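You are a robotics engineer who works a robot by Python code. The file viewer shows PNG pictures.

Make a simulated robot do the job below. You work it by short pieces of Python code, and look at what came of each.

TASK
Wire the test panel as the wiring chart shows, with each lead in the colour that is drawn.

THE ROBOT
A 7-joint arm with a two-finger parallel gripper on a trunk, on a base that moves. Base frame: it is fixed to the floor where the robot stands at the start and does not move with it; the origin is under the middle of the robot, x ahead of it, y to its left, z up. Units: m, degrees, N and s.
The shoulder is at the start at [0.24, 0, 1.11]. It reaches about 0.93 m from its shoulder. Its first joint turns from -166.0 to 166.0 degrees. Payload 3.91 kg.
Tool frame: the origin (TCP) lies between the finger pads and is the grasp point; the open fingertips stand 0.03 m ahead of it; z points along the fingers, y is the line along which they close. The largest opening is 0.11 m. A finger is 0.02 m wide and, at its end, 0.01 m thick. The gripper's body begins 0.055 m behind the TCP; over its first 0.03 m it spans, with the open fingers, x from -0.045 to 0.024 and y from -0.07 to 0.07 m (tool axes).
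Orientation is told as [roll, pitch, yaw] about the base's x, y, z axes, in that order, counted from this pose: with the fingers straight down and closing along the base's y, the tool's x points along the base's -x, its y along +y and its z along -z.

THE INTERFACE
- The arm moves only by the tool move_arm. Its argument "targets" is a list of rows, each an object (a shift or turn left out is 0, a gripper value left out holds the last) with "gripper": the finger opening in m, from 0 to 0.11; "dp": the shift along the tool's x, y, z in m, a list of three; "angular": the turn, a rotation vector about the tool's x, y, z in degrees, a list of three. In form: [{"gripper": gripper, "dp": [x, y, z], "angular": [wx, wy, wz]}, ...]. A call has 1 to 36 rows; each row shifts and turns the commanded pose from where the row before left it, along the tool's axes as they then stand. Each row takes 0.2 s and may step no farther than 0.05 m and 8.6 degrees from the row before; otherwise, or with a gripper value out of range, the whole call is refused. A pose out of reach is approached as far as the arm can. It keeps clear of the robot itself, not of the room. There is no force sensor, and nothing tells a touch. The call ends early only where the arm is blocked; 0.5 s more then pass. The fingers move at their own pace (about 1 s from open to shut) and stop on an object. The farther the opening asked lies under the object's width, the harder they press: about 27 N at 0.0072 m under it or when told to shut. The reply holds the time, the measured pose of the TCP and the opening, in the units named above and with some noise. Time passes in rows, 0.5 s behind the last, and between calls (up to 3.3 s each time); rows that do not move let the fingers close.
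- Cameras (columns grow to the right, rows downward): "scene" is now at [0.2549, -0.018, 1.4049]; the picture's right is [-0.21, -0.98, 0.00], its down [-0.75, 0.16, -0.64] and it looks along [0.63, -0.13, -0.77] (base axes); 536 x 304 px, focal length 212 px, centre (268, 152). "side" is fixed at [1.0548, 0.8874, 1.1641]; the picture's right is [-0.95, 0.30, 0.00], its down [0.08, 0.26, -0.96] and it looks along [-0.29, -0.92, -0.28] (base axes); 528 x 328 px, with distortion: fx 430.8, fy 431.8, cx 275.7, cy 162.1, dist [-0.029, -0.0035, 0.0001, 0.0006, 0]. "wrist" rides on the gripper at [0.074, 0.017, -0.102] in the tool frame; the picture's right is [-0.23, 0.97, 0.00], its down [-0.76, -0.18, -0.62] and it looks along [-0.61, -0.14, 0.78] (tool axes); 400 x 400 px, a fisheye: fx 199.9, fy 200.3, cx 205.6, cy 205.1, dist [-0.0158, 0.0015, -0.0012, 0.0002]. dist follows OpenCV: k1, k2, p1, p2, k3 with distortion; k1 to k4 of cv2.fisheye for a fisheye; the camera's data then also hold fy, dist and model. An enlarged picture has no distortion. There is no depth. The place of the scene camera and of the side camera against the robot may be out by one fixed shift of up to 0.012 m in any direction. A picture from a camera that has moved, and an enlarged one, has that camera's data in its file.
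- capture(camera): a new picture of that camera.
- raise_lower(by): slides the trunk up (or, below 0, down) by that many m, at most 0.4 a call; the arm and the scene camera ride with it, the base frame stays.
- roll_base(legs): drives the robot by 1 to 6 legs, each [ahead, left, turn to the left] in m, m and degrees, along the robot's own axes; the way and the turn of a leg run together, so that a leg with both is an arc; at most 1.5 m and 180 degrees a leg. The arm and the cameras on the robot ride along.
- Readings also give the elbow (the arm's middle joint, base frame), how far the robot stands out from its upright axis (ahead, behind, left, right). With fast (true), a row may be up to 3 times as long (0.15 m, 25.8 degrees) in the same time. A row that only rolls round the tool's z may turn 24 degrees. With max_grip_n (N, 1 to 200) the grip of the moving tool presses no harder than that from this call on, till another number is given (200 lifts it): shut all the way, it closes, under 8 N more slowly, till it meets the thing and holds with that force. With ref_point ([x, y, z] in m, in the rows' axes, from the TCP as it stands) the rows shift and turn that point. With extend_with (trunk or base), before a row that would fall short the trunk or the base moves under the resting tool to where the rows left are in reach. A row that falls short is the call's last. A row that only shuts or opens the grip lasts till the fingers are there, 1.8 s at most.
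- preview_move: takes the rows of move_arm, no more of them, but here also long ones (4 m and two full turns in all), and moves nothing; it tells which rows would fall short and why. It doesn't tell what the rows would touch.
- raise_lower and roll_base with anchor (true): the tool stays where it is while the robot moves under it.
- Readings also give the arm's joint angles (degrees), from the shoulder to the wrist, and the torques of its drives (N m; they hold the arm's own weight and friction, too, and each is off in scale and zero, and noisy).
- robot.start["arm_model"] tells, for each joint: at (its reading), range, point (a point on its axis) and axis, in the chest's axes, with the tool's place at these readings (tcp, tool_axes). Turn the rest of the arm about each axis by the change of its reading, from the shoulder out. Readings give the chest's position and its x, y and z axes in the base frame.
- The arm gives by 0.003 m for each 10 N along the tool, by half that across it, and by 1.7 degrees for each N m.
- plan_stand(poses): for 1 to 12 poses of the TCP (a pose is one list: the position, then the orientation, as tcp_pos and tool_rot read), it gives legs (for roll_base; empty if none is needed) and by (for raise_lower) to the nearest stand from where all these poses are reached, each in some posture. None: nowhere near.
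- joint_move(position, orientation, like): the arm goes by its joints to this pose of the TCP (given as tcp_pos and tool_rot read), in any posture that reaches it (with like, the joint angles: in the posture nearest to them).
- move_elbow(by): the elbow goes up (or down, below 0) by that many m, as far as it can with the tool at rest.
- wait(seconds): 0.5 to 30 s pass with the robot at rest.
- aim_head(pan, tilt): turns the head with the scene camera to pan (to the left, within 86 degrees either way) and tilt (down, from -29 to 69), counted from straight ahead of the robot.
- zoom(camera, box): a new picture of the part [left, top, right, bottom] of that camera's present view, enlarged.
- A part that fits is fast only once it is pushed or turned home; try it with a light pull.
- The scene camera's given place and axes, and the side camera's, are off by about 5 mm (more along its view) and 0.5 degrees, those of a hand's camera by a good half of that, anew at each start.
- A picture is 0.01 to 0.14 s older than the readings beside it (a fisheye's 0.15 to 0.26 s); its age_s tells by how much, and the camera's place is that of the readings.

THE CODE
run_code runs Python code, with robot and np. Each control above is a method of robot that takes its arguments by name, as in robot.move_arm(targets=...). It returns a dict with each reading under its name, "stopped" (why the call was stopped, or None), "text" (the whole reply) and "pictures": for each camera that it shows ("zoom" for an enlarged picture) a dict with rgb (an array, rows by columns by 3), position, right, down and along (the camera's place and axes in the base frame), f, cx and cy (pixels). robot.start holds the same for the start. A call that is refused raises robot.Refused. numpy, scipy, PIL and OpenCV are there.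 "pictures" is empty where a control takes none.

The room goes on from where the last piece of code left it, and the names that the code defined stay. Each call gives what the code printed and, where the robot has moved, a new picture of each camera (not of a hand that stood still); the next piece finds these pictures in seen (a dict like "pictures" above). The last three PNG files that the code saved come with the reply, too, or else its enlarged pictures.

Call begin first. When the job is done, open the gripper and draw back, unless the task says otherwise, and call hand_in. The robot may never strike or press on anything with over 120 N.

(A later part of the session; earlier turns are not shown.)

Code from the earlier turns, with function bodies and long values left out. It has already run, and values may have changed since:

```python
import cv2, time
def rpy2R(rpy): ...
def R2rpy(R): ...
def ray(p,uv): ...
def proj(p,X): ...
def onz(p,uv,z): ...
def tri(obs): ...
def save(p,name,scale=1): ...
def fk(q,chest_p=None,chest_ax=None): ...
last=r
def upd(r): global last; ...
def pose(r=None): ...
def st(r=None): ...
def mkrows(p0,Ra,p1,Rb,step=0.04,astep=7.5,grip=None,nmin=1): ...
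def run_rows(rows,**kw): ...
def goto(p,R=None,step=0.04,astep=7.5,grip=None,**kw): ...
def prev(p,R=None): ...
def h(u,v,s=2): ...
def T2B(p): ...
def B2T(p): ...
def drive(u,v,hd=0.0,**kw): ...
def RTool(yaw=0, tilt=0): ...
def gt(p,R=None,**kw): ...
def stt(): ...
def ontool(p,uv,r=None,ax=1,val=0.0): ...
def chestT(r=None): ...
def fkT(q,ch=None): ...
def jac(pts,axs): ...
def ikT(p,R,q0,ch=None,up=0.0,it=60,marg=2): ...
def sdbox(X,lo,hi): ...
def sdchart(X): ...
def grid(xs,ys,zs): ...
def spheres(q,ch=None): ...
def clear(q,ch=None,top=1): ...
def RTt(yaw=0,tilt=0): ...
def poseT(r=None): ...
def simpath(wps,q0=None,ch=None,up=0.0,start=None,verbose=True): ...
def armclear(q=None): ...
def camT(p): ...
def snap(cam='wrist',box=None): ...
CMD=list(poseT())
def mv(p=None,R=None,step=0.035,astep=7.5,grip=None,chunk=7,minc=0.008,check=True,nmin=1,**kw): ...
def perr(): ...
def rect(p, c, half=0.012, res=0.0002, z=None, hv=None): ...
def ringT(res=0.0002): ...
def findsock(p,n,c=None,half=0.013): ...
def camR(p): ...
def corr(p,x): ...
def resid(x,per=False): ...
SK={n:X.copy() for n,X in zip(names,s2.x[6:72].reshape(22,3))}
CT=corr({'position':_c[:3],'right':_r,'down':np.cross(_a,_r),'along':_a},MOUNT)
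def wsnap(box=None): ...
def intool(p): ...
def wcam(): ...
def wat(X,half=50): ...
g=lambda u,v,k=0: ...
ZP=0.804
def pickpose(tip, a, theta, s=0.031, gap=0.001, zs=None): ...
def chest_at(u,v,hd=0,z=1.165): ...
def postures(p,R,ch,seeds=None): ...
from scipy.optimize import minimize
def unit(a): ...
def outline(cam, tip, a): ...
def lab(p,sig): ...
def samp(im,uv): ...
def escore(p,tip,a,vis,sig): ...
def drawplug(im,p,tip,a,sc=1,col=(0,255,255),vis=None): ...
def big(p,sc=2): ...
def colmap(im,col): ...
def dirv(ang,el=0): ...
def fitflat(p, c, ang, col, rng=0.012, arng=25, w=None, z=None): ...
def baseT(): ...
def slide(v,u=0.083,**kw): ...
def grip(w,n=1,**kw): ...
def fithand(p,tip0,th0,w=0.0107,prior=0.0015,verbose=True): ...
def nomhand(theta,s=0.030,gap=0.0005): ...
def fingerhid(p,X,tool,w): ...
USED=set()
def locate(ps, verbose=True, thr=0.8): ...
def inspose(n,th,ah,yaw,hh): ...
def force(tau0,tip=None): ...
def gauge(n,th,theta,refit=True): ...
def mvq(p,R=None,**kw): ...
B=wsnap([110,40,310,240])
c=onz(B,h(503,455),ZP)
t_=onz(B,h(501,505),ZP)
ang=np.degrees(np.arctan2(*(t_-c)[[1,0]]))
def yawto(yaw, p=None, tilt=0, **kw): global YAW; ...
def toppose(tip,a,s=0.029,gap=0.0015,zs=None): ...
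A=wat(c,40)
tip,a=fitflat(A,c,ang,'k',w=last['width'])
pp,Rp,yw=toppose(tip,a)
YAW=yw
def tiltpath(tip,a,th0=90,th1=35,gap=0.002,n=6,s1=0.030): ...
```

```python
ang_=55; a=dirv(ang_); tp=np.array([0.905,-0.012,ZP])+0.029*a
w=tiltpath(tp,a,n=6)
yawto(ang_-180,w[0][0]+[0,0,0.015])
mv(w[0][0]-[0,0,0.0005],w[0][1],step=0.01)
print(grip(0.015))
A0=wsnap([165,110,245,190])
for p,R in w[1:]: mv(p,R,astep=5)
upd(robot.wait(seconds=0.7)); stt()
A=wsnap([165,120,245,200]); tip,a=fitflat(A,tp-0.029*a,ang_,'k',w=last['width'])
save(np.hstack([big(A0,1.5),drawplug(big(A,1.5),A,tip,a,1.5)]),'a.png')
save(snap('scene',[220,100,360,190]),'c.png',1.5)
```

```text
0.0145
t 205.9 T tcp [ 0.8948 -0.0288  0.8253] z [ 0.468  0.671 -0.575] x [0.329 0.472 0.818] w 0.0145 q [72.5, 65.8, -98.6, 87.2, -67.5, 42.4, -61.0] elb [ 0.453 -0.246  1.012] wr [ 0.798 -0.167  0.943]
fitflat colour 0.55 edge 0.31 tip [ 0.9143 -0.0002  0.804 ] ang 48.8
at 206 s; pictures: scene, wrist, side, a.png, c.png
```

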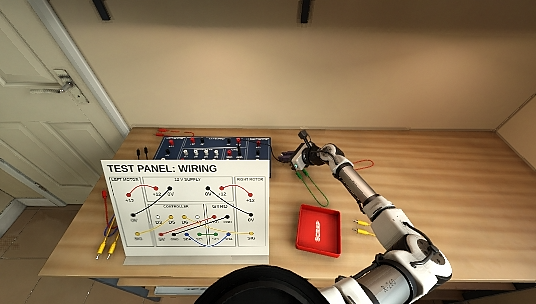

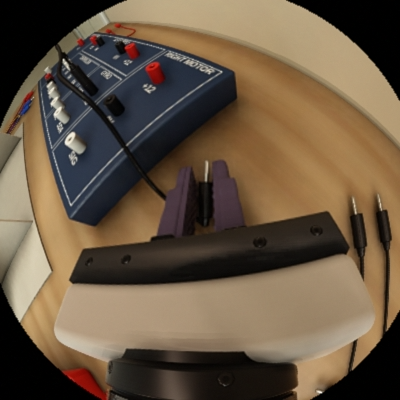

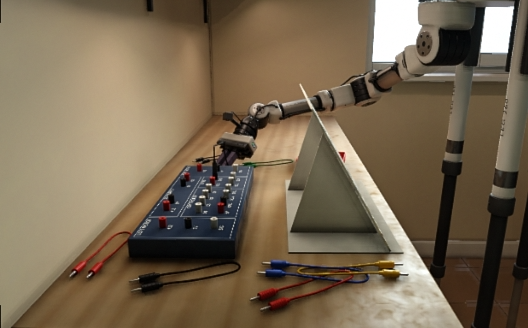

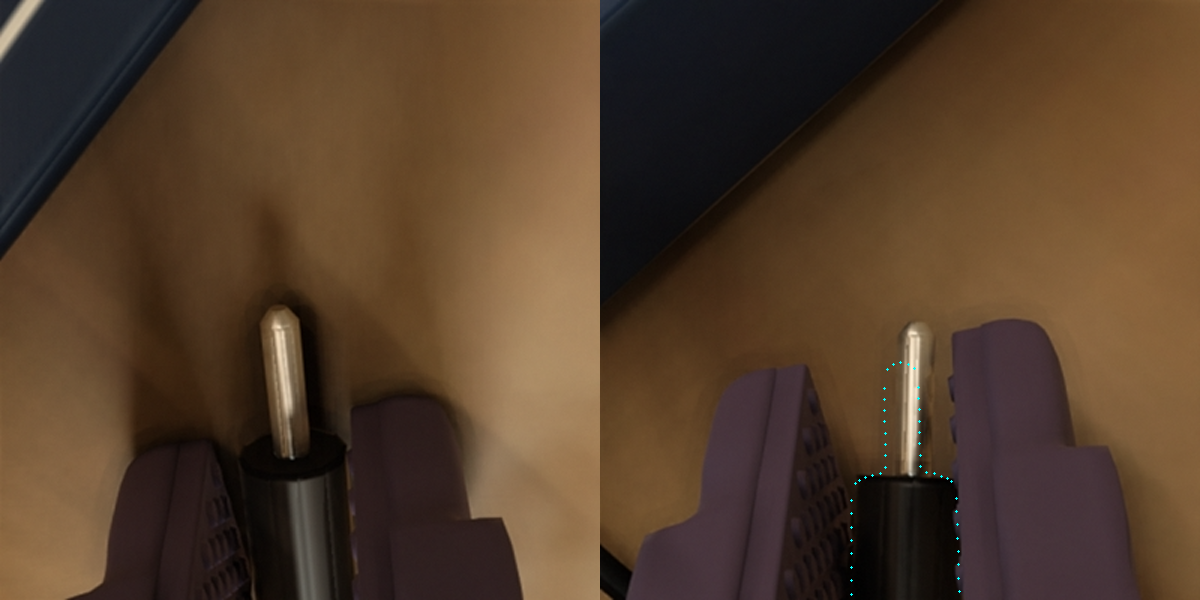

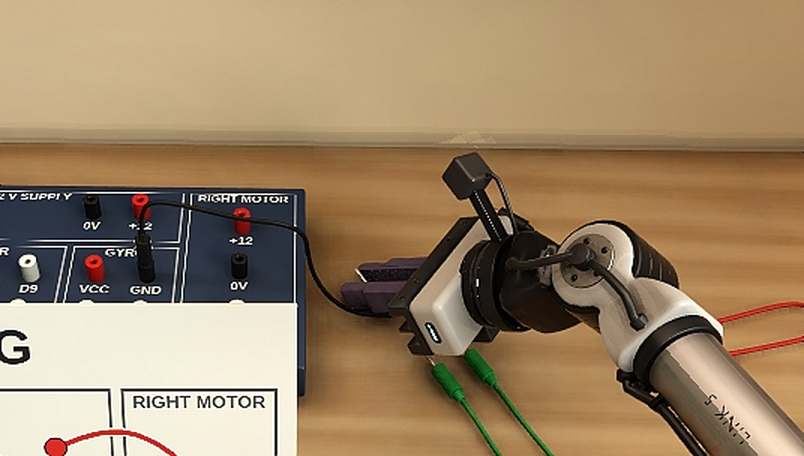

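```python
def gam(p,g_=0.6): return (255*((p['rgb'] if isinstance(p,dict) else p)/255.)**g_).astype(np.uint8)
A=wsnap([155,145,255,245]); save(gam(A),'a.png',2)
save(gam(snap('scene',[265,135,325,170])),'c.png',1.5)
save(gam(snap('side',[200,135,268,177])),'b.png',1.5)
```

```text
at 206 s; pictures: a.png, c.png, b.png
```

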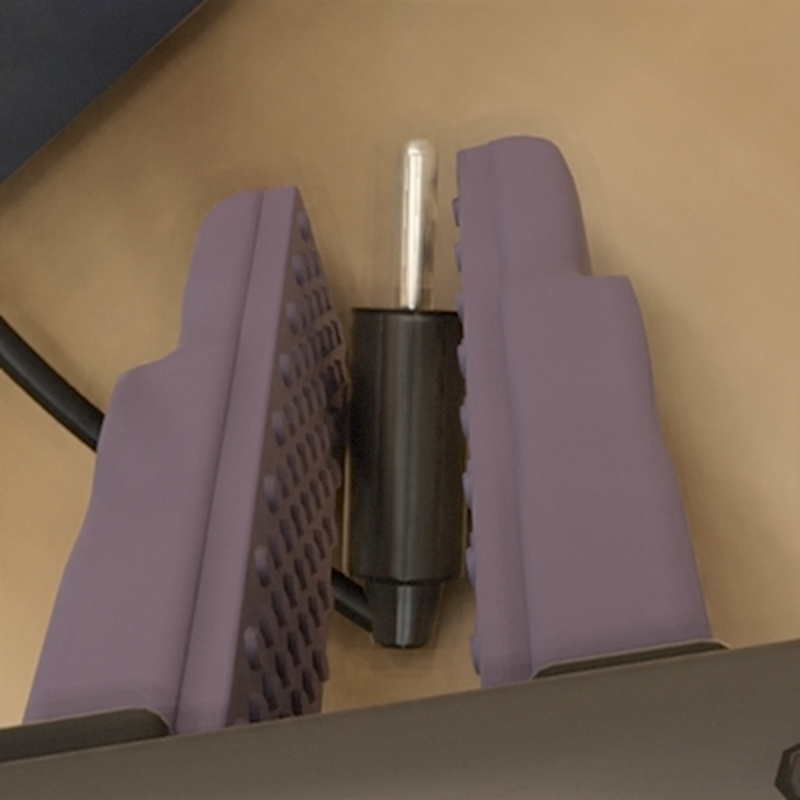

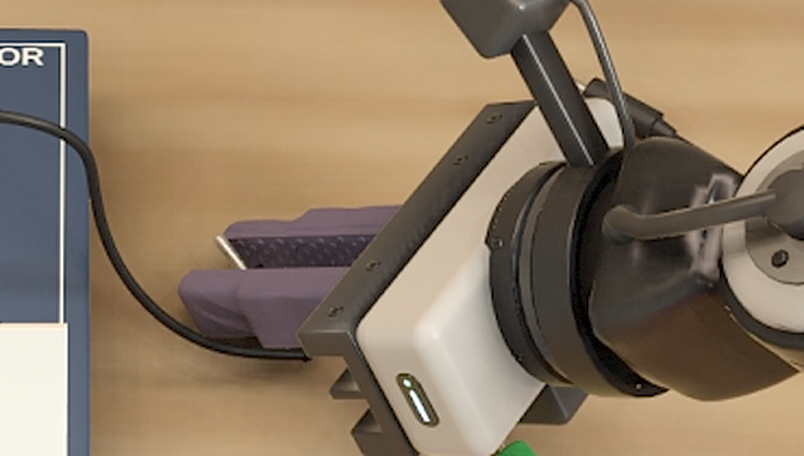

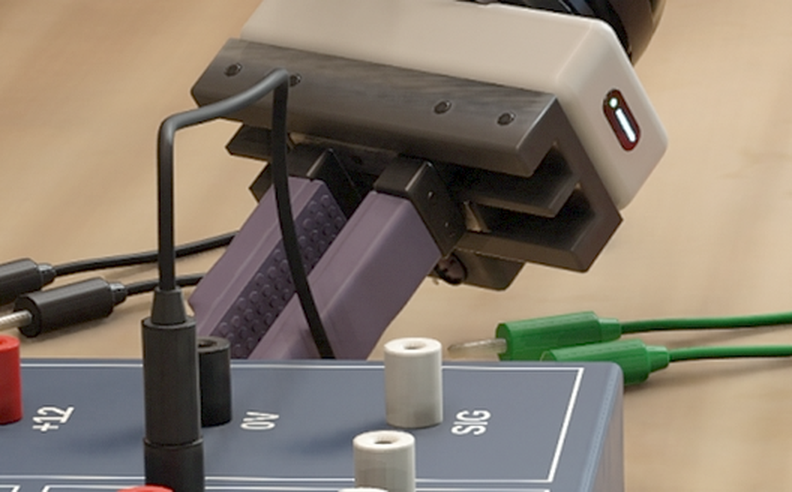

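```python
print(grip(0.026)); upd(robot.wait(seconds=1.0))
A=wsnap([155,130,255,230]); tip,a=fitflat(A,tp-0.035*dirv(55),ang_,'k',w=last['width'],rng=0.016,arng=35)
save(gam(drawplug(big(A,2),A,tip,a,2)),'a.png')
```

```text
0.0256
fitflat colour 0.59 edge 0.33 tip [ 0.9187 -0.0071  0.804 ] ang 33.0
at 208 s; pictures: scene, wrist, side, a.png
```

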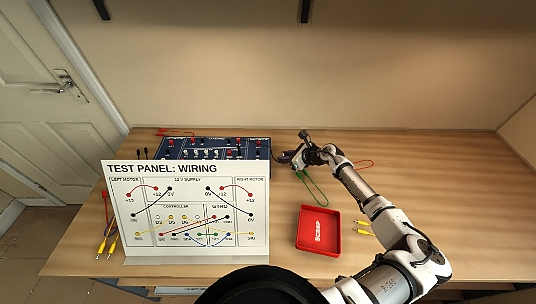

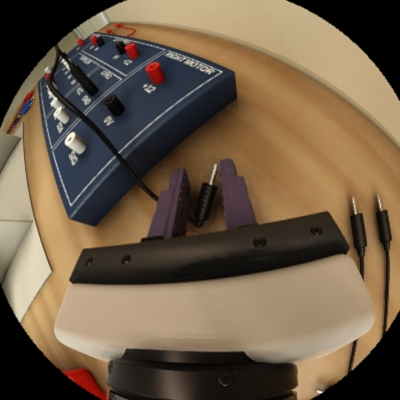

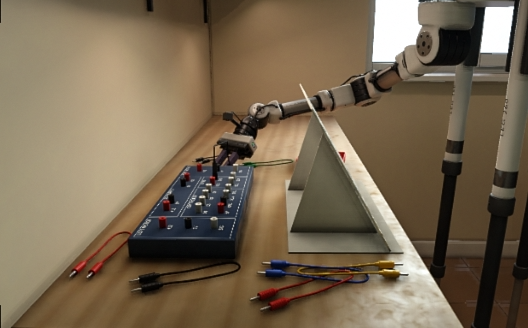

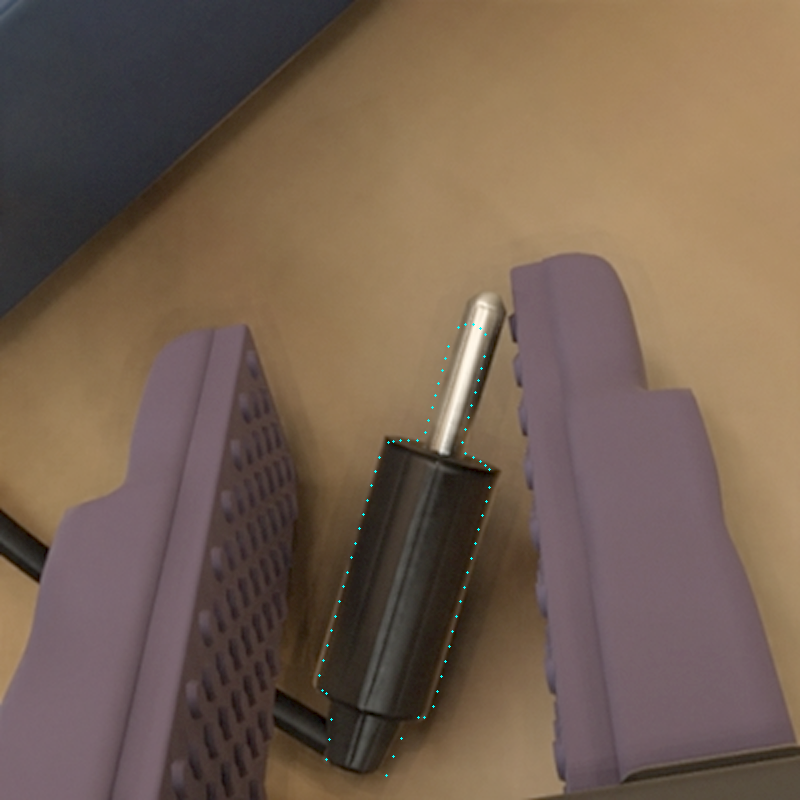

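```python
print(grip(0.05)); upd(robot.wait(seconds=1.0))
A0=wsnap([145,120,265,240])
p,R=CMD
mv(p+[0,0,0.05]-0.0*R[:,2],step=0.015); upd(robot.wait(seconds=1.0))
A=wsnap([135,120,275,260])
save(np.hstack([gam(A0),gam(A)]),'a.png',1.5)
save(gam(snap('scene',[235,115,325,170])),'c.png',1.5)
```

```text
0.0497
at 212 s; pictures: scene, wrist, side, a.png, c.png
```

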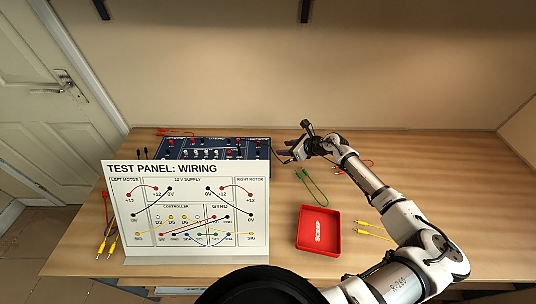

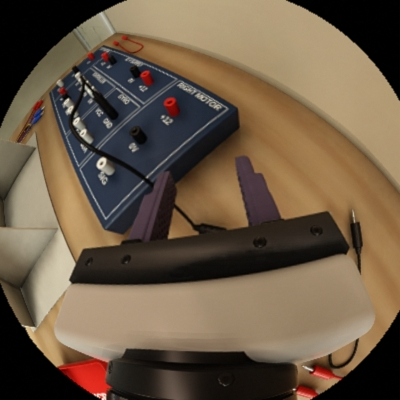

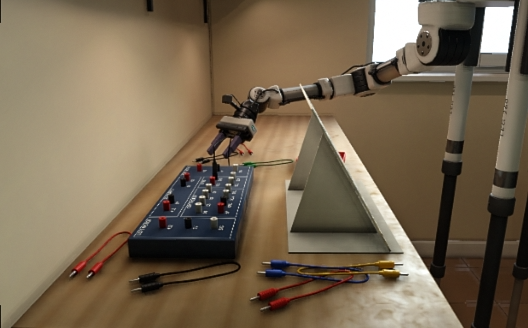

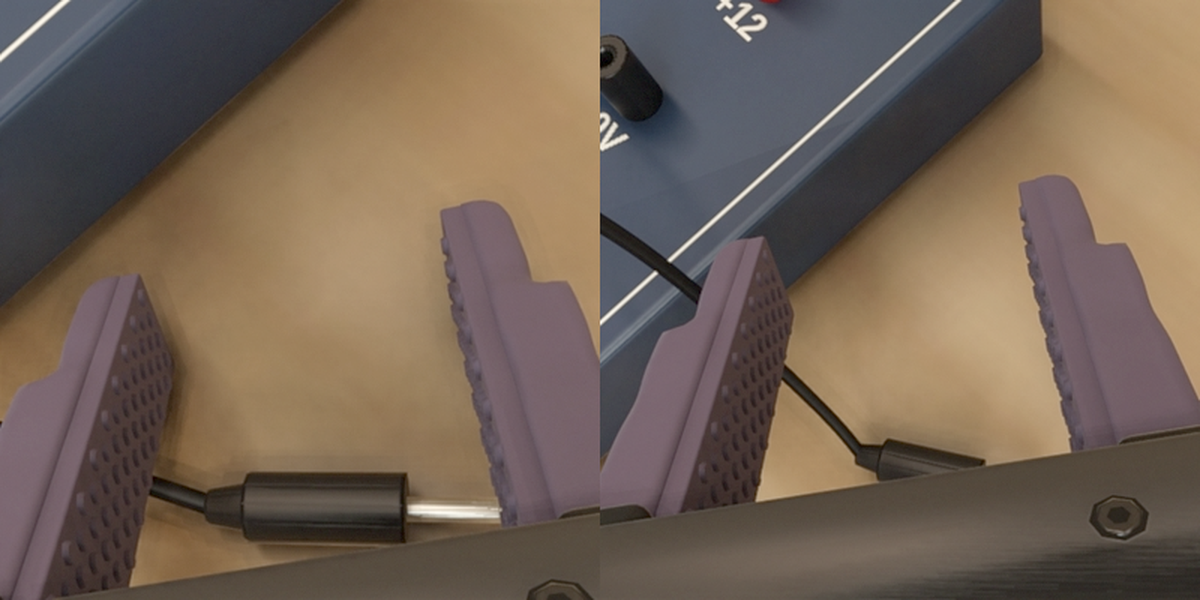

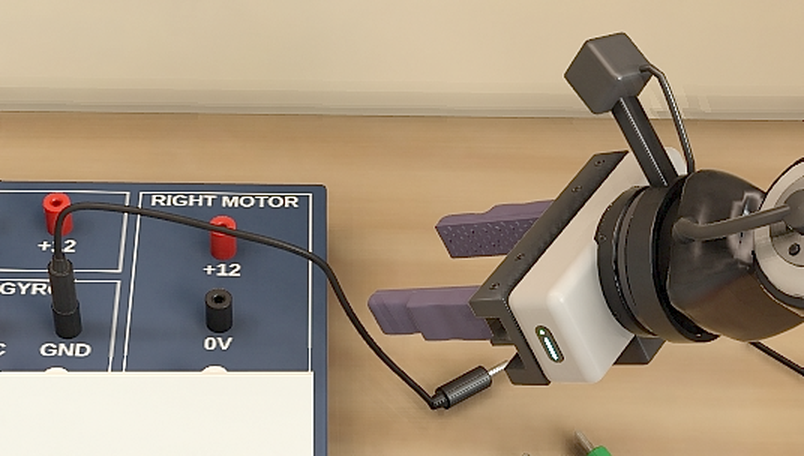

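```python
mv([0.89,-0.05,0.96],RTt(-125,-20),grip=0.03); YAW=-125
yawto(-230,[0.89,-0.05,0.94]); upd(robot.wait(seconds=0.7)); stt()
A=wat([0.895,-0.045,ZP],55); tip,a=fitflat(A,[0.895,-0.045],-50,'k',w=last['width'],rng=0.025,arng=40)
save(gam(drawplug(big(A,1.5),A,tip,a,1.5),0.8),'a.png')
for th_ in(45,52,58):
    pp,Rp,yw=pickpose(tip,a,th_,s=0.033); print(th_,yw); simpath([(pp+[0,0,0.08],Rp),(pp,Rp)])
```

```text
t 218.0 T tcp [ 0.8893 -0.0508  0.9427] z [ 0.001 -0.001 -1.   ] x [ 0.644 -0.765  0.002] w 0.0298 q [47.7, 110.1, -116.2, 85.3, -66.1, 67.4, 77.8] elb [ 0.577 -0.18   1.272] wr [ 0.89  -0.05   1.147]
fitflat colour 0.91 edge 0.48 tip [ 0.8974 -0.0586  0.804 ] ang -56.5
45 -236.45888047586092
  sim [ 0.871 -0.019  0.907] (0.033, 'chart', 'fore') err 0.0001 lim 9 [  28.  119. -138.  107. -110.   68.  139.] elb [ 0.62 -0.08  1.32]
  sim [ 0.871 -0.019  0.827] (-0.004, 'panel', 'body') err 0.0000 lim 4 [  24.  109. -143.  102. -117.   67.  144.] elb [ 0.65 -0.07  1.26]
52 -236.45888047586092
  sim [ 0.873 -0.022  0.909] (0.047, 'chart', 'fore') err 0.0001 lim 12 [  31.  120. -135.  106. -104.   63.  132.] elb [ 0.61 -0.09  1.32]
  sim [ 0.873 -0.022  0.829] (0.006, 'panel', 'body') err 0.0000 lim 7 [  28.  110. -140.  101. -112.   62.  138.] elb [ 0.64 -0.09  1.26]
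58 -236.45888047586092
  sim [ 0.875 -0.025  0.91 ] (0.061, 'chart', 'fore') err 0.0000 lim 14 [  34.  120. -133.  104.  -99.   60.  125.] elb [ 0.6  -0.11  1.32]
  sim [ 0.875 -0.025  0.83 ] (0.015, 'panel', 'body') err 0.0000 lim 9 [  31.  110. -138.  100. -107.   58.  131.] elb [ 0.63 -0.1   1.26]
at 218 s; pictures: scene, wrist, side, a.png
```

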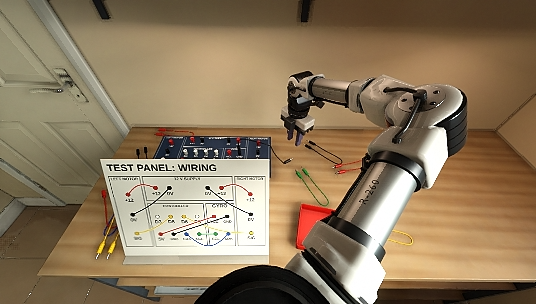

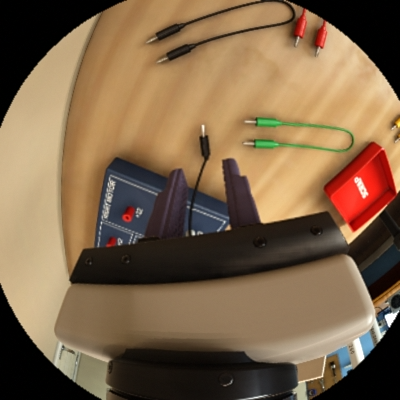

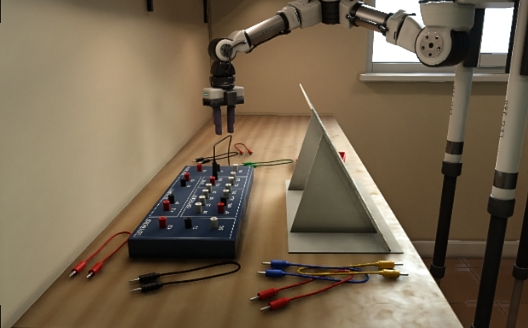

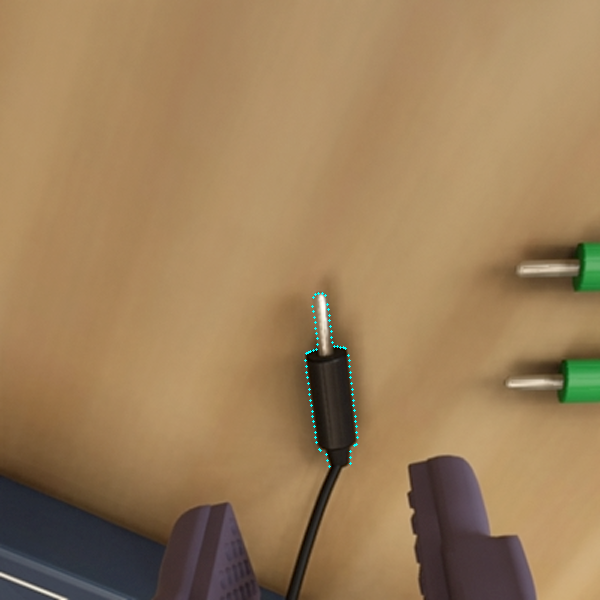

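```python
def handax(theta): return np.array([np.sin(np.radians(theta)),0,np.cos(np.radians(theta))])
def approach(tip,a,col,theta,s,w=0.022,hov=0.045,zs=None):
    global YAW
    pp,Rp,yw=pickpose(tip,a,theta,s=s,zs=zs)
    yw+=360*round((YAW-yw)/360)
    mv(pp+[0,0,hov],Rp,grip=w); YAW=yw; upd(robot.wait(seconds=0.5))
    ims=[]
    for hh in (0.012,0.0005):
        A=wat(tip-0.025*a,40); ang=np.degrees(np.arctan2(a[1],a[0]))
        t2,a2=fitflat(A,tip-0.029*a,ang,col,w=last['width'],z=None if zs is None else zs+0.006); ims.append(gam(drawplug(big(A,1.25),A,t2,a2,1.25),0.8))
        if np.linalg.norm(t2-tip)>0.015: print('plug moved far'); save(np.hstack(ims),'a.png'); return t2,a2,False
        tip,a=t2,a2
        pp,Rp,_=pickpose(tip,a,theta,s=s,zs=zs)
        tau0=np.array(last['joint torques'])
        mv(pp+[0,0,hh],Rp,step=0.012,minc=0.004); upd(robot.wait(seconds=0.5))
    print('force',force(tau0).round(1),perr())
    A=wat(tip-0.025*a,40); t2,a2=fitflat(A,tip-0.029*a,np.degrees(np.arctan2(a[1],a[0])),col,w=last['width'],z=None if zs is None else zs+0.006)
    ims.append(gam(drawplug(big(A,1.25),A,t2,a2,1.25),0.8)); save(np.hstack(ims),'a.png')
    d=A['tool'][1].T@(t2-A['tool'][0])-nomhand(theta,s); print('plug off nominal mm',(d*1e3).round(1),'deg %.1f'%np.degrees(np.arcsin(np.cross(a,a2)[2])))
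    return t2,a2,bool(np.linalg.norm(d)<0.004)
pp,Rp,yw=pickpose(tip,a,58,s=0.034)
pi,Ri=inspose('R0V',nomhand(58,0.034),handax(58),-270,0.03)
simpath([(pp+[0,0,0.08],Rp),(pp,Rp),(pp+[0,0,0.08],Rp),([0.88,0.0,0.92],RTt(-270,0)),(pi,Ri),(pi-[0,0,0.04],Ri)])
mv(pp+[0,0,0.1],Rp)
tip,a,ok=approach(tip,a,'k',58,0.034); print(ok)
```

```text
sim [ 0.875 -0.024  0.91 ] (0.06, 'chart', 'fore') err 0.0000 lim 14 [  34.  120. -133.  104.  -99.   60.  125.] elb [ 0.6  -0.11  1.32]
  sim [ 0.875 -0.024  0.83 ] (0.015, 'panel', 'body') err 0.0000 lim 9 [  31.  110. -138.  100. -107.   58.  131.] elb [ 0.63 -0.1   1.26]
  sim [ 0.875 -0.024  0.91 ] (0.039, 'chart', 'fore') err 0.0000 lim 11 [  34.  120. -133.  104.  -99.   60.  125.] elb [ 0.6  -0.11  1.32]
  sim [0.88 0.   0.92] (0.074, 'chart', 'fore') err 0.0000 lim 16 [  43.  112. -120.   89.  -65.   62.  124.] elb [ 0.59 -0.16  1.28]
  sim [0.893 0.059 0.926] (0.097, 'table', 'cam') err 0.0000 lim 30 [ 55.  81. -99.  76. -37.  65.  93.] elb [ 0.55 -0.22  1.1 ]
  sim [0.893 0.059 0.886] (0.057, 'table', 'cam') err 0.0000 lim 47 [  54.   78. -100.   74.  -38.   65.   90.] elb [ 0.56 -0.21  1.08]
fitflat colour 0.62 edge 0.41 tip [ 0.8984 -0.0592  0.804 ] ang -55.8
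fitflat colour 0.79 edge 0.38 tip [ 0.8993 -0.0582  0.804 ] ang -56.0
force [ 0.5 -0.4 -0.4] (array([ 0.5, -0.5,  1.2]), array([-0.08, -0.06,  0.24]))
fitflat colour 0.69 edge 0.21 tip [ 0.9071 -0.053   0.804 ] ang -47.9
plug off nominal mm [-1.7 -9.1  1.6] deg 8.2
False
at 226 s; pictures: scene, wrist, side, a.png
```

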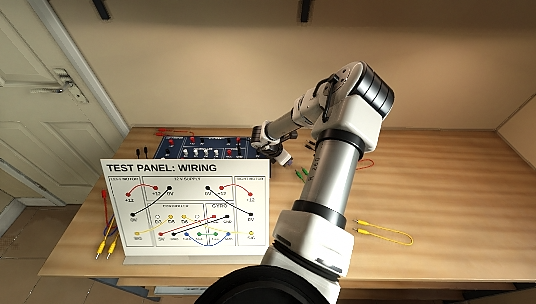

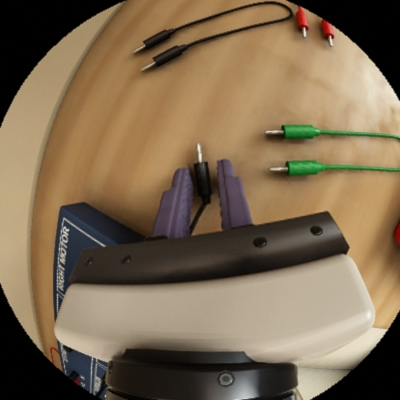

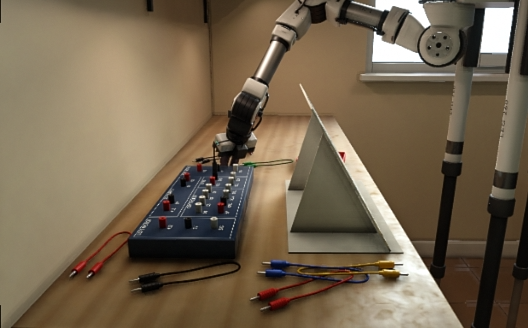

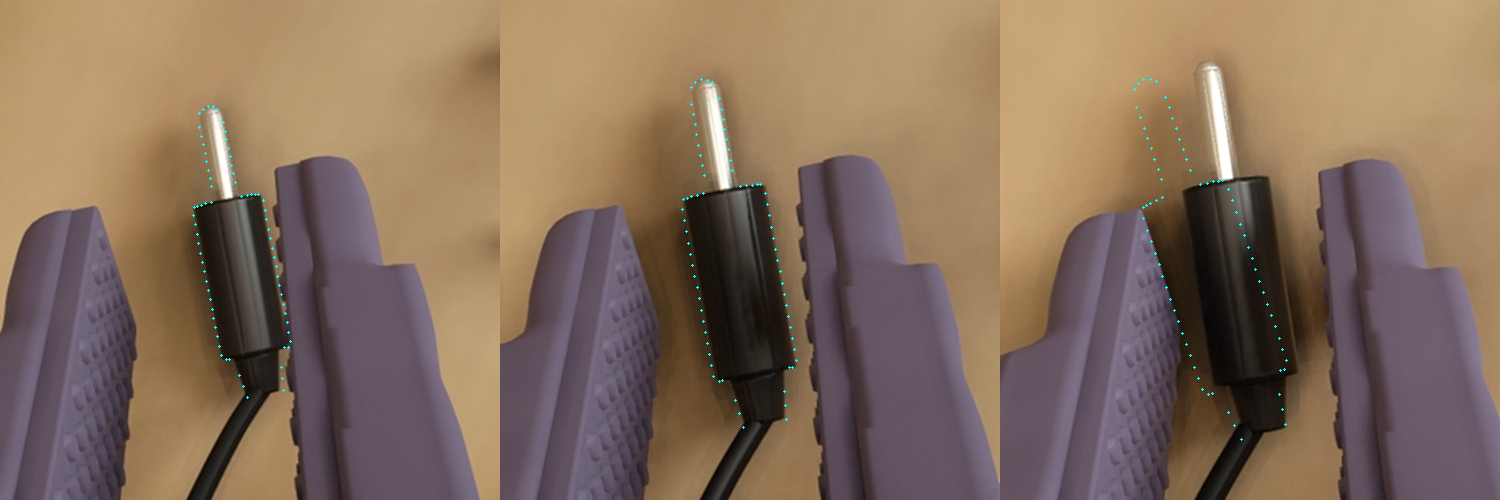

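```python
def fitflat(p,c,ang,col,rng=0.012,arng=25,w=None,z=None):
    z=z or ZP; res=0.0005
    im,aa,bb=rect(p,[c[0],c[1],z],rng+0.026,res); m=colmap(im,col).astype(np.float32)
    ax=np.arange(-0.026,0.026+res/2,res);U,Vv=np.meshgrid(-ax,-ax,indexing='ij');best=(-9,)
    for an in np.arange(ang-arng,ang+arng+1,3):
        a=dirv(an);s_=U*a[0]+Vv*a[1];t=np.abs(-U*a[1]+Vv*a[0])
        T=np.where((np.abs(s_)<0.013)&(t<0.006)|((s_<0)&(s_>-0.021)&(t<0.0035)),1.0,np.where((s_<0.018)&(s_>-0.021)&(t<0.009),-0.7,0)).astype(np.float32)
        r_=cv2.matchTemplate(m,T,cv2.TM_CCORR)/T.clip(0).sum();i,j=np.unravel_index(r_.argmax(),r_.shape)
        if r_[i,j]>best[0]: best=(r_[i,j],an,np.array([c[0]-aa[i+len(ax)//2],c[1]-bb[j+len(ax)//2],z]))
    out=None;c0=np.array([c[0],c[1],z]);nn=dirv(ang+90)*0.0012
    for an,cc in (best[1:],(ang,c0),(ang,c0+nn),(ang,c0-nn)):
        x=np.array([0,0,0.])
        f=lambda x:(cc+np.array([x[0],x[1],0])*1e-3+0.029*dirv(an+x[2]*2),dirv(an+x[2]*2))
        P,_,K=outline(p['position'],*f(x)); vis=np.ones(len(P),bool) if w is None else ~fingerhid(p,P,p['tool'],w)
        if vis.sum()<25: continue
        for sig in(3.5,1.2):
            o=minimize(lambda x:-escore(p,*f(x),vis,sig),x,method='Nelder-Mead',options=dict(initial_simplex=x+np.vstack([np.zeros(3),np.eye(3)*0.2*sig]),xatol=0.02,fatol=1e-4));x=o.x
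        if out is None or o.fun<out[0]: out=(o.fun,f(x),an+2*x[2])
    tip,a=out[1]; print('fitflat edge %.2f'%(-out[0]),'tip',tip,'ang %.1f'%out[2])
    return tip,a
def sockline(cam,n):
    c=SK[n];w=unit([*(c-cam)[:2],0]);nn=np.array([-w[1],w[0],0]);P=[];N=[];up=np.array([0,0,1.])
    for sg in(1,-1):
        for z in np.linspace(0.002,0.016,6): P.append(c-z*up+sg*0.0064*nn);N.append(sg*nn)
    if n not in USED:
        for t in np.radians(np.arange(0,360,22.5)):
            d=np.cos(t)*w+np.sin(t)*nn; P.append(c+0.0063*d); N.append(d)
    for t in np.radians(np.linspace(120,240,6)):
        d=np.cos(t)*w+np.sin(t)*nn; P.append(c+0.0064*d-HS*up); N.append(d)
    return np.array(P),np.array(N)
HS=0.018
def camfit(ps,only=None,far=False,verbose=True):
    # shift of the camera (bench axes) that best lays the socket outlines on the picture's edges
    data=[]
    for p in ps:
        H,W_=p['rgb'].shape[:2];P=[];N=[]
        for n in (only or SK):
            d=SK[n]-p['position']
            if d@p['along']<0.02 or (not far and np.linalg.norm(d)>0.26): continue
            a,b=sockline(p['position'],n);P.append(a);N.append(b)
        if not P: continue
        P=np.vstack(P);N=np.vstack(N);uv=proj(p,P);ok=(uv[:,0]>8)&(uv[:,0]<W_-8)&(uv[:,1]>8)&(uv[:,1]<H-8)
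        if not far:
            ok&=~fingerhid2(p,P)
        P=P[ok];N=N[ok]
        if len(P)<8: continue
        d=proj(p,P+N*1e-4)-proj(p,P);d/=np.linalg.norm(d,axis=1)[:,None]+1e-9
        data.append((p,P,d))
    if not data: print('no sockets in view'); return np.zeros(3),0
    def sc(x,sig):
        t=0;n=0
        for p,P,d in data:
            sg=max(1.0,round(sig*p['f']/1000/(1 if not far else 2.5),1)); uv=proj(p,P-x*1e-3);im=lab(p,sg)
            t+=np.sqrt(np.linalg.norm(samp(im,uv+d*sg)-samp(im,uv-d*sg),axis=1)+1e-3).sum();n+=len(P)
        return t/n
    if far:
        p=ps[0];best=max(((sc(p['right']*i+p['down']*j,4),i,j) for i in np.arange(-16,17,1.5) for j in np.arange(-16,17,1.5)))
        f=lambda y:p['right']*y[0]+p['down']*y[1]+p['along']*y[2]; starts=[np.array([best[1],best[2],0.])]; pw=np.array([0,0,1/64])
    else: f=lambda y:y; starts=[np.zeros(3)]+[s_*1.5*e for e in np.eye(3) for s_ in(1,-1)]; pw=np.ones(3)/4
    out=None
    for y in starts:
        for sig in(4,1.3):
            o=minimize(lambda y:-sc(f(y),sig)+0.002*(pw*y*y).sum(),y,method='Nelder-Mead',options=dict(initial_simplex=y+np.vstack([np.zeros(3),np.eye(3)*0.2*sig]),xatol=0.03,fatol=1e-4));y=o.x
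        if out is None or o.fun<out[0]: out=(o.fun,f(y)*1e-3)
    if verbose: print('camfit',(out[1]*1e3).round(1),'%.3f'%-out[0],sum(len(d[1]) for d in data))
    return out[1],-out[0]
def fingerhid2(p,X):
    P_,R_=p['tool']; o=R_.T@(p['position']-P_); d=(X-P_)@R_-o; L=np.linalg.norm(d,axis=1); d/=L[:,None]
    hid=np.zeros(len(X),bool); yo=last['width']/2+0.016; yi=last['width']/2 if last['width']>0.014 else -1
    for t in np.arange(0.04,0.17,0.002):
        Y=o+d*t; hid|=(t<L)&(((np.abs(Y[:,0])<0.0105)&(np.abs(Y[:,1])<yo)&(np.abs(Y[:,1])>yi)&(Y[:,2]<0.0305))|((np.abs(Y[:,0])<0.024)&(Y[:,2]<-0.054)))
    return hid
def shifted(p,dx):
    q=dict(p);q['position']=p['position']+dx;return q
def drawsock(im,q,sc,only=None):
    for n in only or SK:
        if (SK[n]-q['position'])@q['along']<0.02: continue
        for u,v in proj(q,sockline(q['position'],n)[0]):
            if abs(u)<5000 and abs(v)<5000: cv2.circle(im,(int((u+.5)*sc),int((v+.5)*sc)),1,(255,255,0),-1)
    return im
def farsnap(cam,X,half=None):
    p=snap(cam); u,v=proj(p,X)[0]; H,W_=p['rgb'].shape[:2]; hw,hh=(W_/12,H/12) if half is None else (half,half*H/W_)
    u=np.clip(u,hw,W_-hw);v=np.clip(v,hh,H-hh); return snap(cam,[u-hw,v-hh,u+hw,v+hh])
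print(grip(0.0),grip(0.0))
A=wsnap([165,120,245,200]); TH=nomhand(58,0.034); th,ah,im1=fithand(A,TH,58)
p,R=CMD; mv(p+[0,0,0.05],step=0.02,minc=0.004); mv([0.88,-0.02,0.92],RTt(-270,0)); YAW=-270
pi,Ri=inspose('R0V',TH,handax(58),-270,0.012)
mv(pi+[0,-0.01,0.02],Ri); mv(pi,Ri); upd(robot.wait(seconds=0.7)); stt(); print(perr())
W=wsnap([120,70,290,240]); A=wsnap([165,105,245,185])
dx,_=camfit([W,A]); th1,ah1,im2=fithand(A,TH,58)
q=shifted(A,dx); Rt=camR(q)@camR(CT).T; Pt=q['position']-Rt@CT['position']; print('tip-socket',(Pt+Rt@th1-SK['R0V'])*1e3)
save(np.hstack([im1,gam(drawsock(im2,q,1.5),0.8),drawsock(big(W,1.5),shifted(W,dx),1.5)]),'a.png')
Sc=farsnap('scene',SK['R0V']);Sd=farsnap('side',SK['R0V'])
ims=[]
for S_ in(Sc,Sd):
    d_,_=camfit([S_],far=True); q=shifted(S_,d_); ims.append(drawplug(drawsock(gam(big(S_,1.5),0.8),q,1.5),q,Pt+Rt@th1,Rt@ah1,1.5)[:450,:790])
save(np.hstack(ims),'b.png')
```

```text
0.0106 0.0106
fithand 0.391 [ 1.18 -1.1  -1.5   0.02 -0.05] tip [ 0.0213 -0.      0.0462] theta 55.0
t 235.5 T tcp [0.8908 0.0578 0.9112] z [-0.002  0.849 -0.528] x [ 0.006 -0.528 -0.849] w 0.0106 q [55.6, 75.4, -93.8, 75.7, -44.9, 68.3, 95.0] elb [ 0.546 -0.217  1.072] wr [ 0.892 -0.116  1.019]
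(array([-2.2, -1.2,  2.7]), array([ 0.1 , -0.21,  0.26]))
camfit [-1.1 -2.1 -1.8] 0.392 261
fithand 0.350 [ 1.44 -1.44 -0.63  0.01 -0.09] tip [ 0.0219 -0.0001  0.0459] theta 56.7
tip-socket [-2.7909 -1.8893 11.1991]
camfit [-6.8 -8.8  5.8] 0.329 330
camfit [ 1.   2.1 11.9] 0.410 364
at 235 s; pictures: scene, wrist, side, a.png, b.png
```

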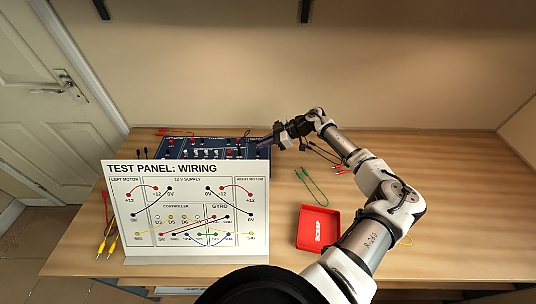

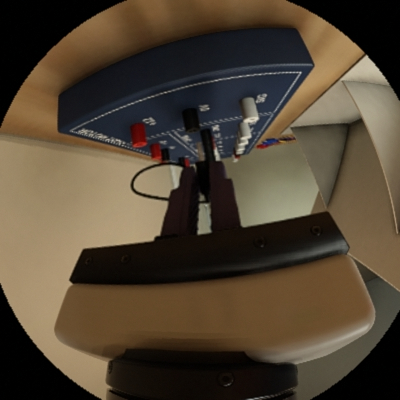

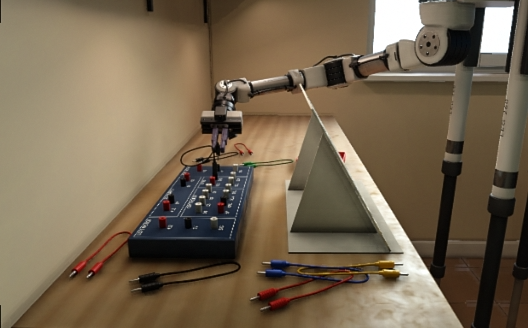

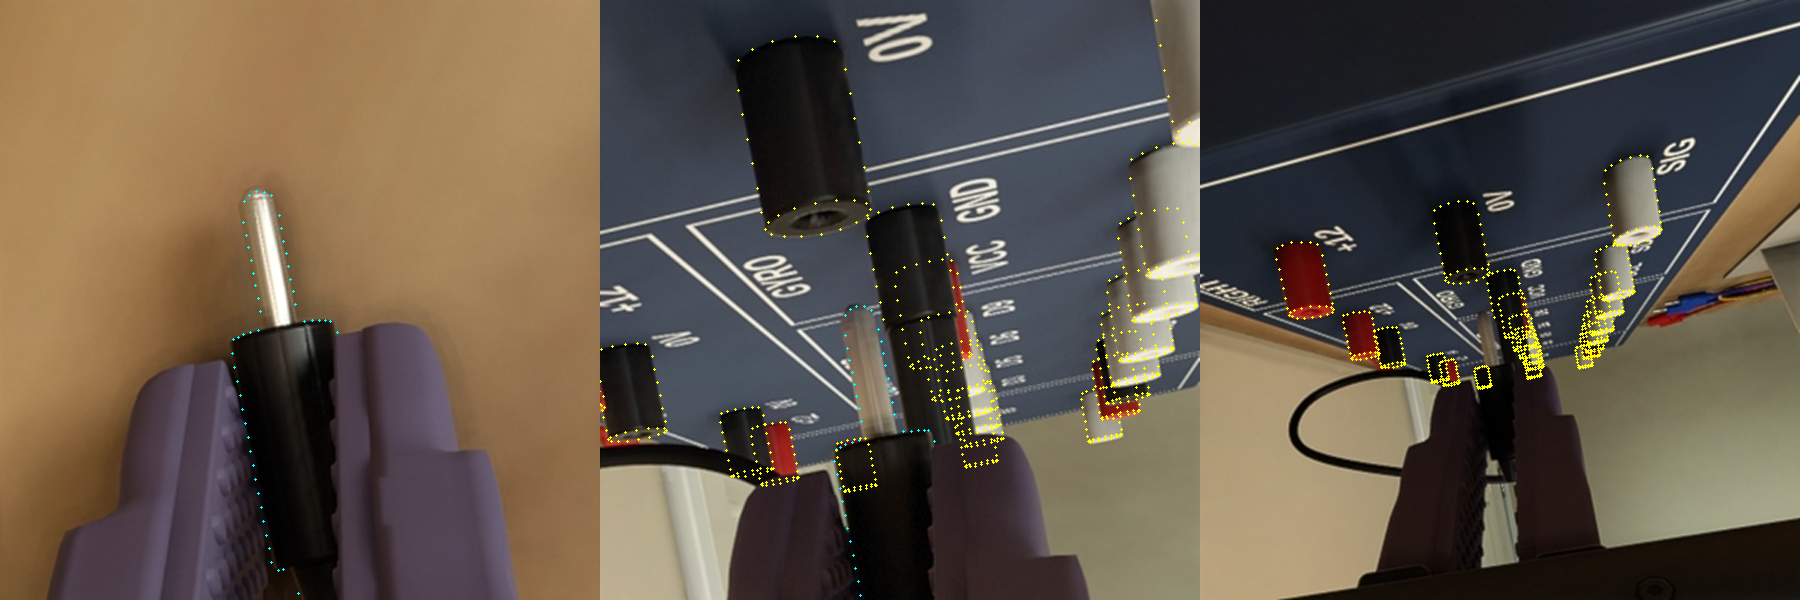

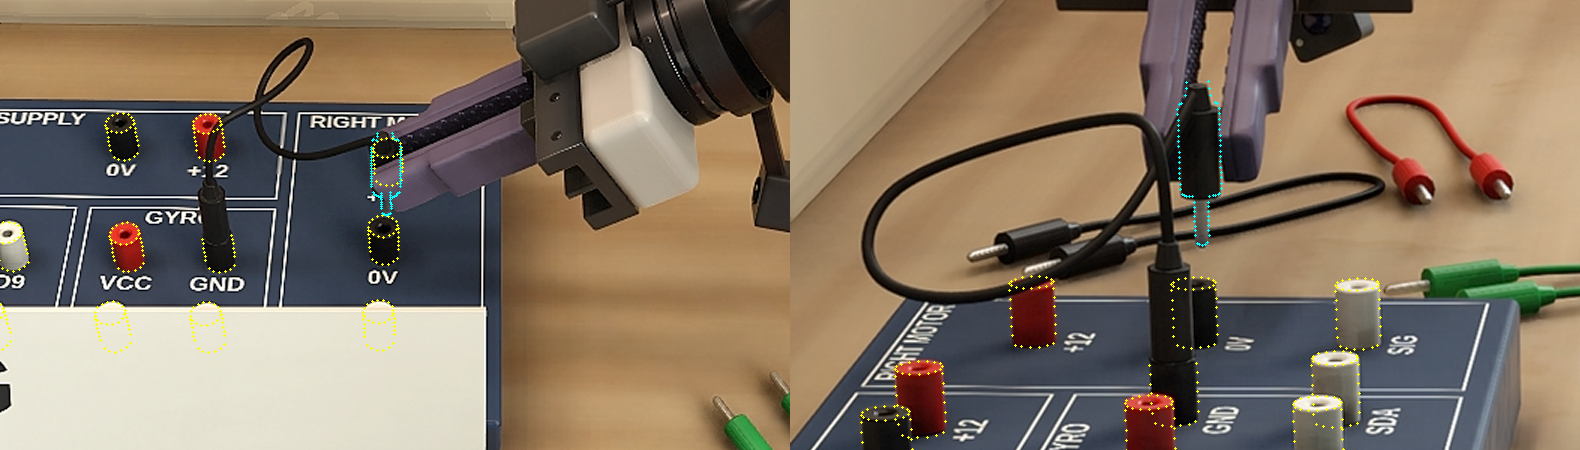

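```python
def gauge(n,th,theta,refit=True,prior=0.001,verbose=True):
    upd(robot.wait(seconds=0.5))
    uv=proj(CT|{k:v for k,v in robot.start['pictures']['wrist'].items() if k in('f','fy','cx','cy','dist','model')},th)[0]
    W=wsnap([110,50,300,240]); A=wsnap([165,uv[1]-47,245,uv[1]+33])
    dx,scv=camfit([W,A],verbose=False)
    a=handax(theta);t=th
    if refit: t,a,im=fithand(A,th,theta,prior=prior,verbose=verbose)
    else: im=drawplug(big(A,1.5),intool(A),t,a,1.5)
    q=shifted(A,dx); Rt=camR(q)@camR(CT).T; Pt=q['position']-Rt@CT['position']
    near=[m for m in SK if np.linalg.norm(SK[m]-SK[n])<0.06]
    im=gam(drawsock(im,q,1.5,near),0.75)
    e=Pt+Rt@t-SK[n]; print('tip-socket mm',(e*1e3).round(1),'axis',(Rt@a).round(3),'camfix',(dx*1e3).round(1),'%.2f'%scv)
    G.update(e=e,t=t,a=a,tipw=Pt+Rt@t,axw=Rt@a,W=shifted(W,dx),Pt=Pt,Rt=Rt)
    return e,t,a,im
G={}
def farcheck(n,name='b.png'):
    ims=[]
    for cam in('scene','side'):
        S_=farsnap(cam,SK[n]+[0,0,0.015]); d_,_=camfit([S_],far=True,verbose=False); q=shifted(S_,d_)
        im=drawplug(drawsock(gam(big(S_,1.5),0.75),q,1.5,[n]),q,G['tipw'],G['axw'],1.5)
        ims.append(im[:450,100:690])
    save(np.hstack(ims),name)
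def align(n,th,theta,tol=0.0005):
    ims=[]
    e,t,a,im=gauge(n,th,theta); ims.append(im)
    mv(CMD[0]-e+[0,0,0.003],minc=0.004)
    for k in range(3):
        e,t,a,im=gauge(n,th,theta,verbose=False)
        mvq(CMD[0]-[e[0],e[1],0])
        if np.hypot(e[0],e[1])<tol*1.6: break
    ims.append(im); G['p0']=CMD[0]-[0,0,e[2]]; G['ims']=ims
    return t,a
def feed(n,t,theta,ds,fmax=12):
    p0=G['p0']; tau0=G['tau0']=np.array(last['joint torques']); s=''
    for d in ds:
        mvq(p0-[0,0,d]); F=force(tau0,SK[n]); s+=' %g:%s'%(d*1e3,F.round(0))
        if F[2]>fmax: break
    print('feed',s)
    e,_,_,im=gauge(n,t,theta,refit=False); G['ims'].append(im); save(np.hstack(G['ims'][-3:]),'a.png',0.8)
    return e
t,a=align('R0V',TH,58)
e=feed('R0V',t,58,[0.001,0.003,0.005,0.007,0.009],fmax=7)
farcheck('R0V')
```

```text
fithand 0.348 [ 1.32 -0.86 -0.78  0.07 -0.1 ] tip [ 0.022  -0.      0.0454] theta 56.4
tip-socket mm [-2.8 -2.2 11.3] axis [ 0.006  0.031 -1.   ] camfix [-1.1 -2.  -1.9] 0.40
tip-socket mm [-0.3 -1.2  2.3] axis [ 0.005 -0.021 -1.   ] camfix [ 0.1 -3.  -2.2] 0.39
tip-socket mm [0.7 0.6 2.5] axis [ 0.004 -0.021 -1.   ] camfix [-1.9 -2.3 -2.4] 0.39
tip-socket mm [ 0.7 -0.5  2.5] axis [ 0.006 -0.023 -1.   ] camfix [ 0.3 -2.9 -1.1] 0.40
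feed  1:[0. 0. 3.] 3:[-0.  0.  6.] 5:[-0.  0.  9.]
tip-socket mm [ 0.7  0.8 -0.1] axis [ 0.008  0.017 -1.   ] camfix [-0.9 -3.8 -1.7] 0.39
at 241 s; pictures: scene, wrist, side, a.png, b.png
```

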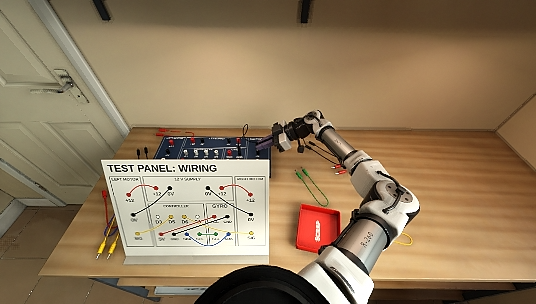

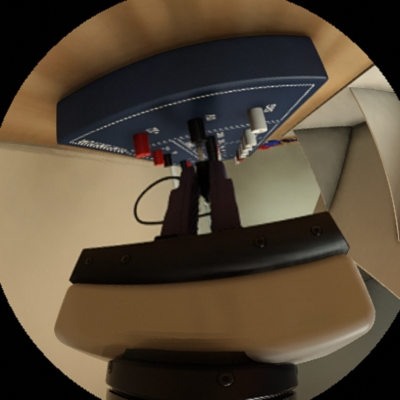

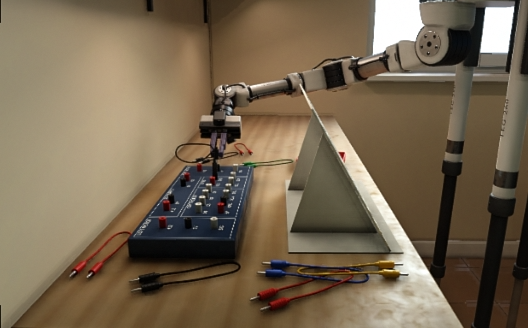

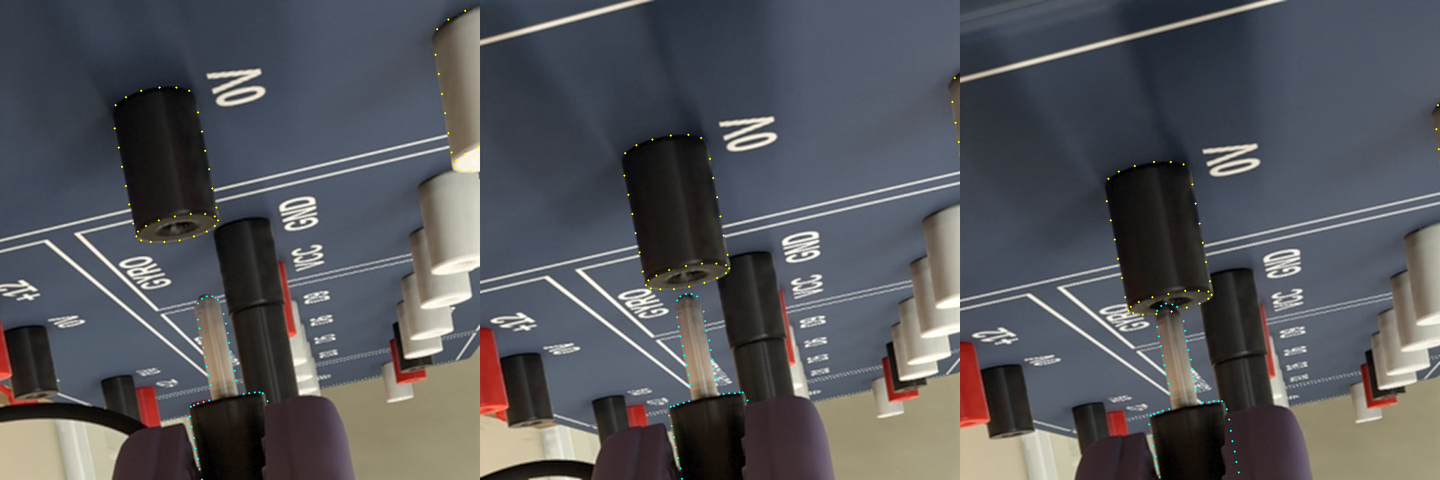

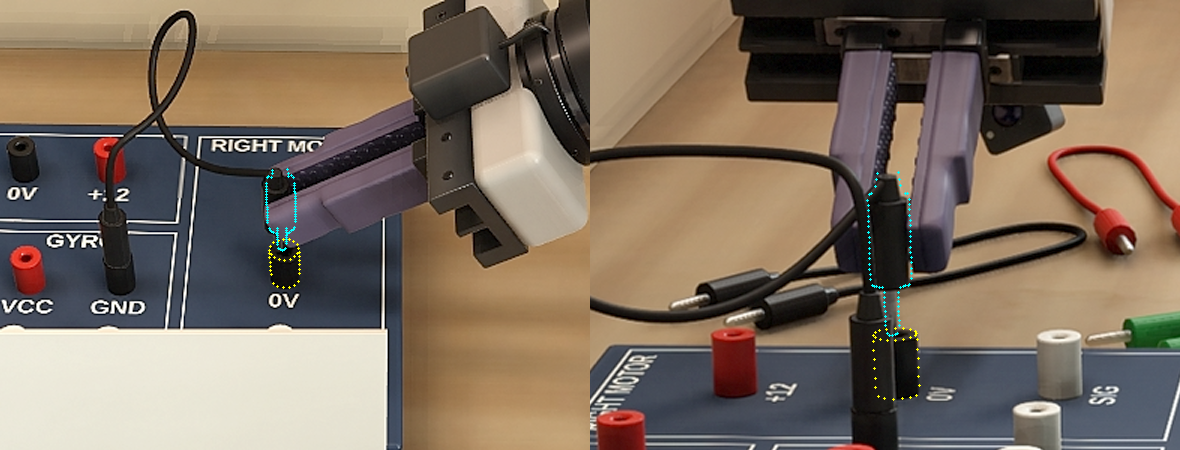

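```python
mvq(G['p0']+[0,0,0.002])
e,t,a,im=gauge('R0V',TH,58)
def closeups(n,name='b.png',extra=None):
    ims=[]
    for cam in('scene','side'):
        S_=farsnap(cam,SK[n]+[0,0,0.015]); d_,_=camfit([S_],far=True,verbose=False); q=shifted(S_,d_)
        sc=6 if cam=='scene' else 5
        im=drawplug(drawsock(gam(big(S_,sc),0.7),q,sc,[n]),q,G['tipw'],G['axw'],sc)
        u,v=(proj(q,SK[n]+[0,0,0.008])[0]*sc).astype(int); ims.append(cv2.getRectSubPix(im,(400,600),(float(u),float(v))))
    save(np.hstack(ims+([extra] if extra is not None else [])),name)
closeups('R0V',extra=im)
```

```text
fithand 0.391 [ 1.25 -0.91 -0.76  0.05 -0.14] tip [ 0.0219 -0.0001  0.0454] theta 56.5
tip-socket mm [0.8 1.7 0.5] axis [ 0.008  0.028 -1.   ] camfix [-0.7 -3.5 -2.3] 0.40
at 243 s; pictures: scene, wrist, side, b.png
```

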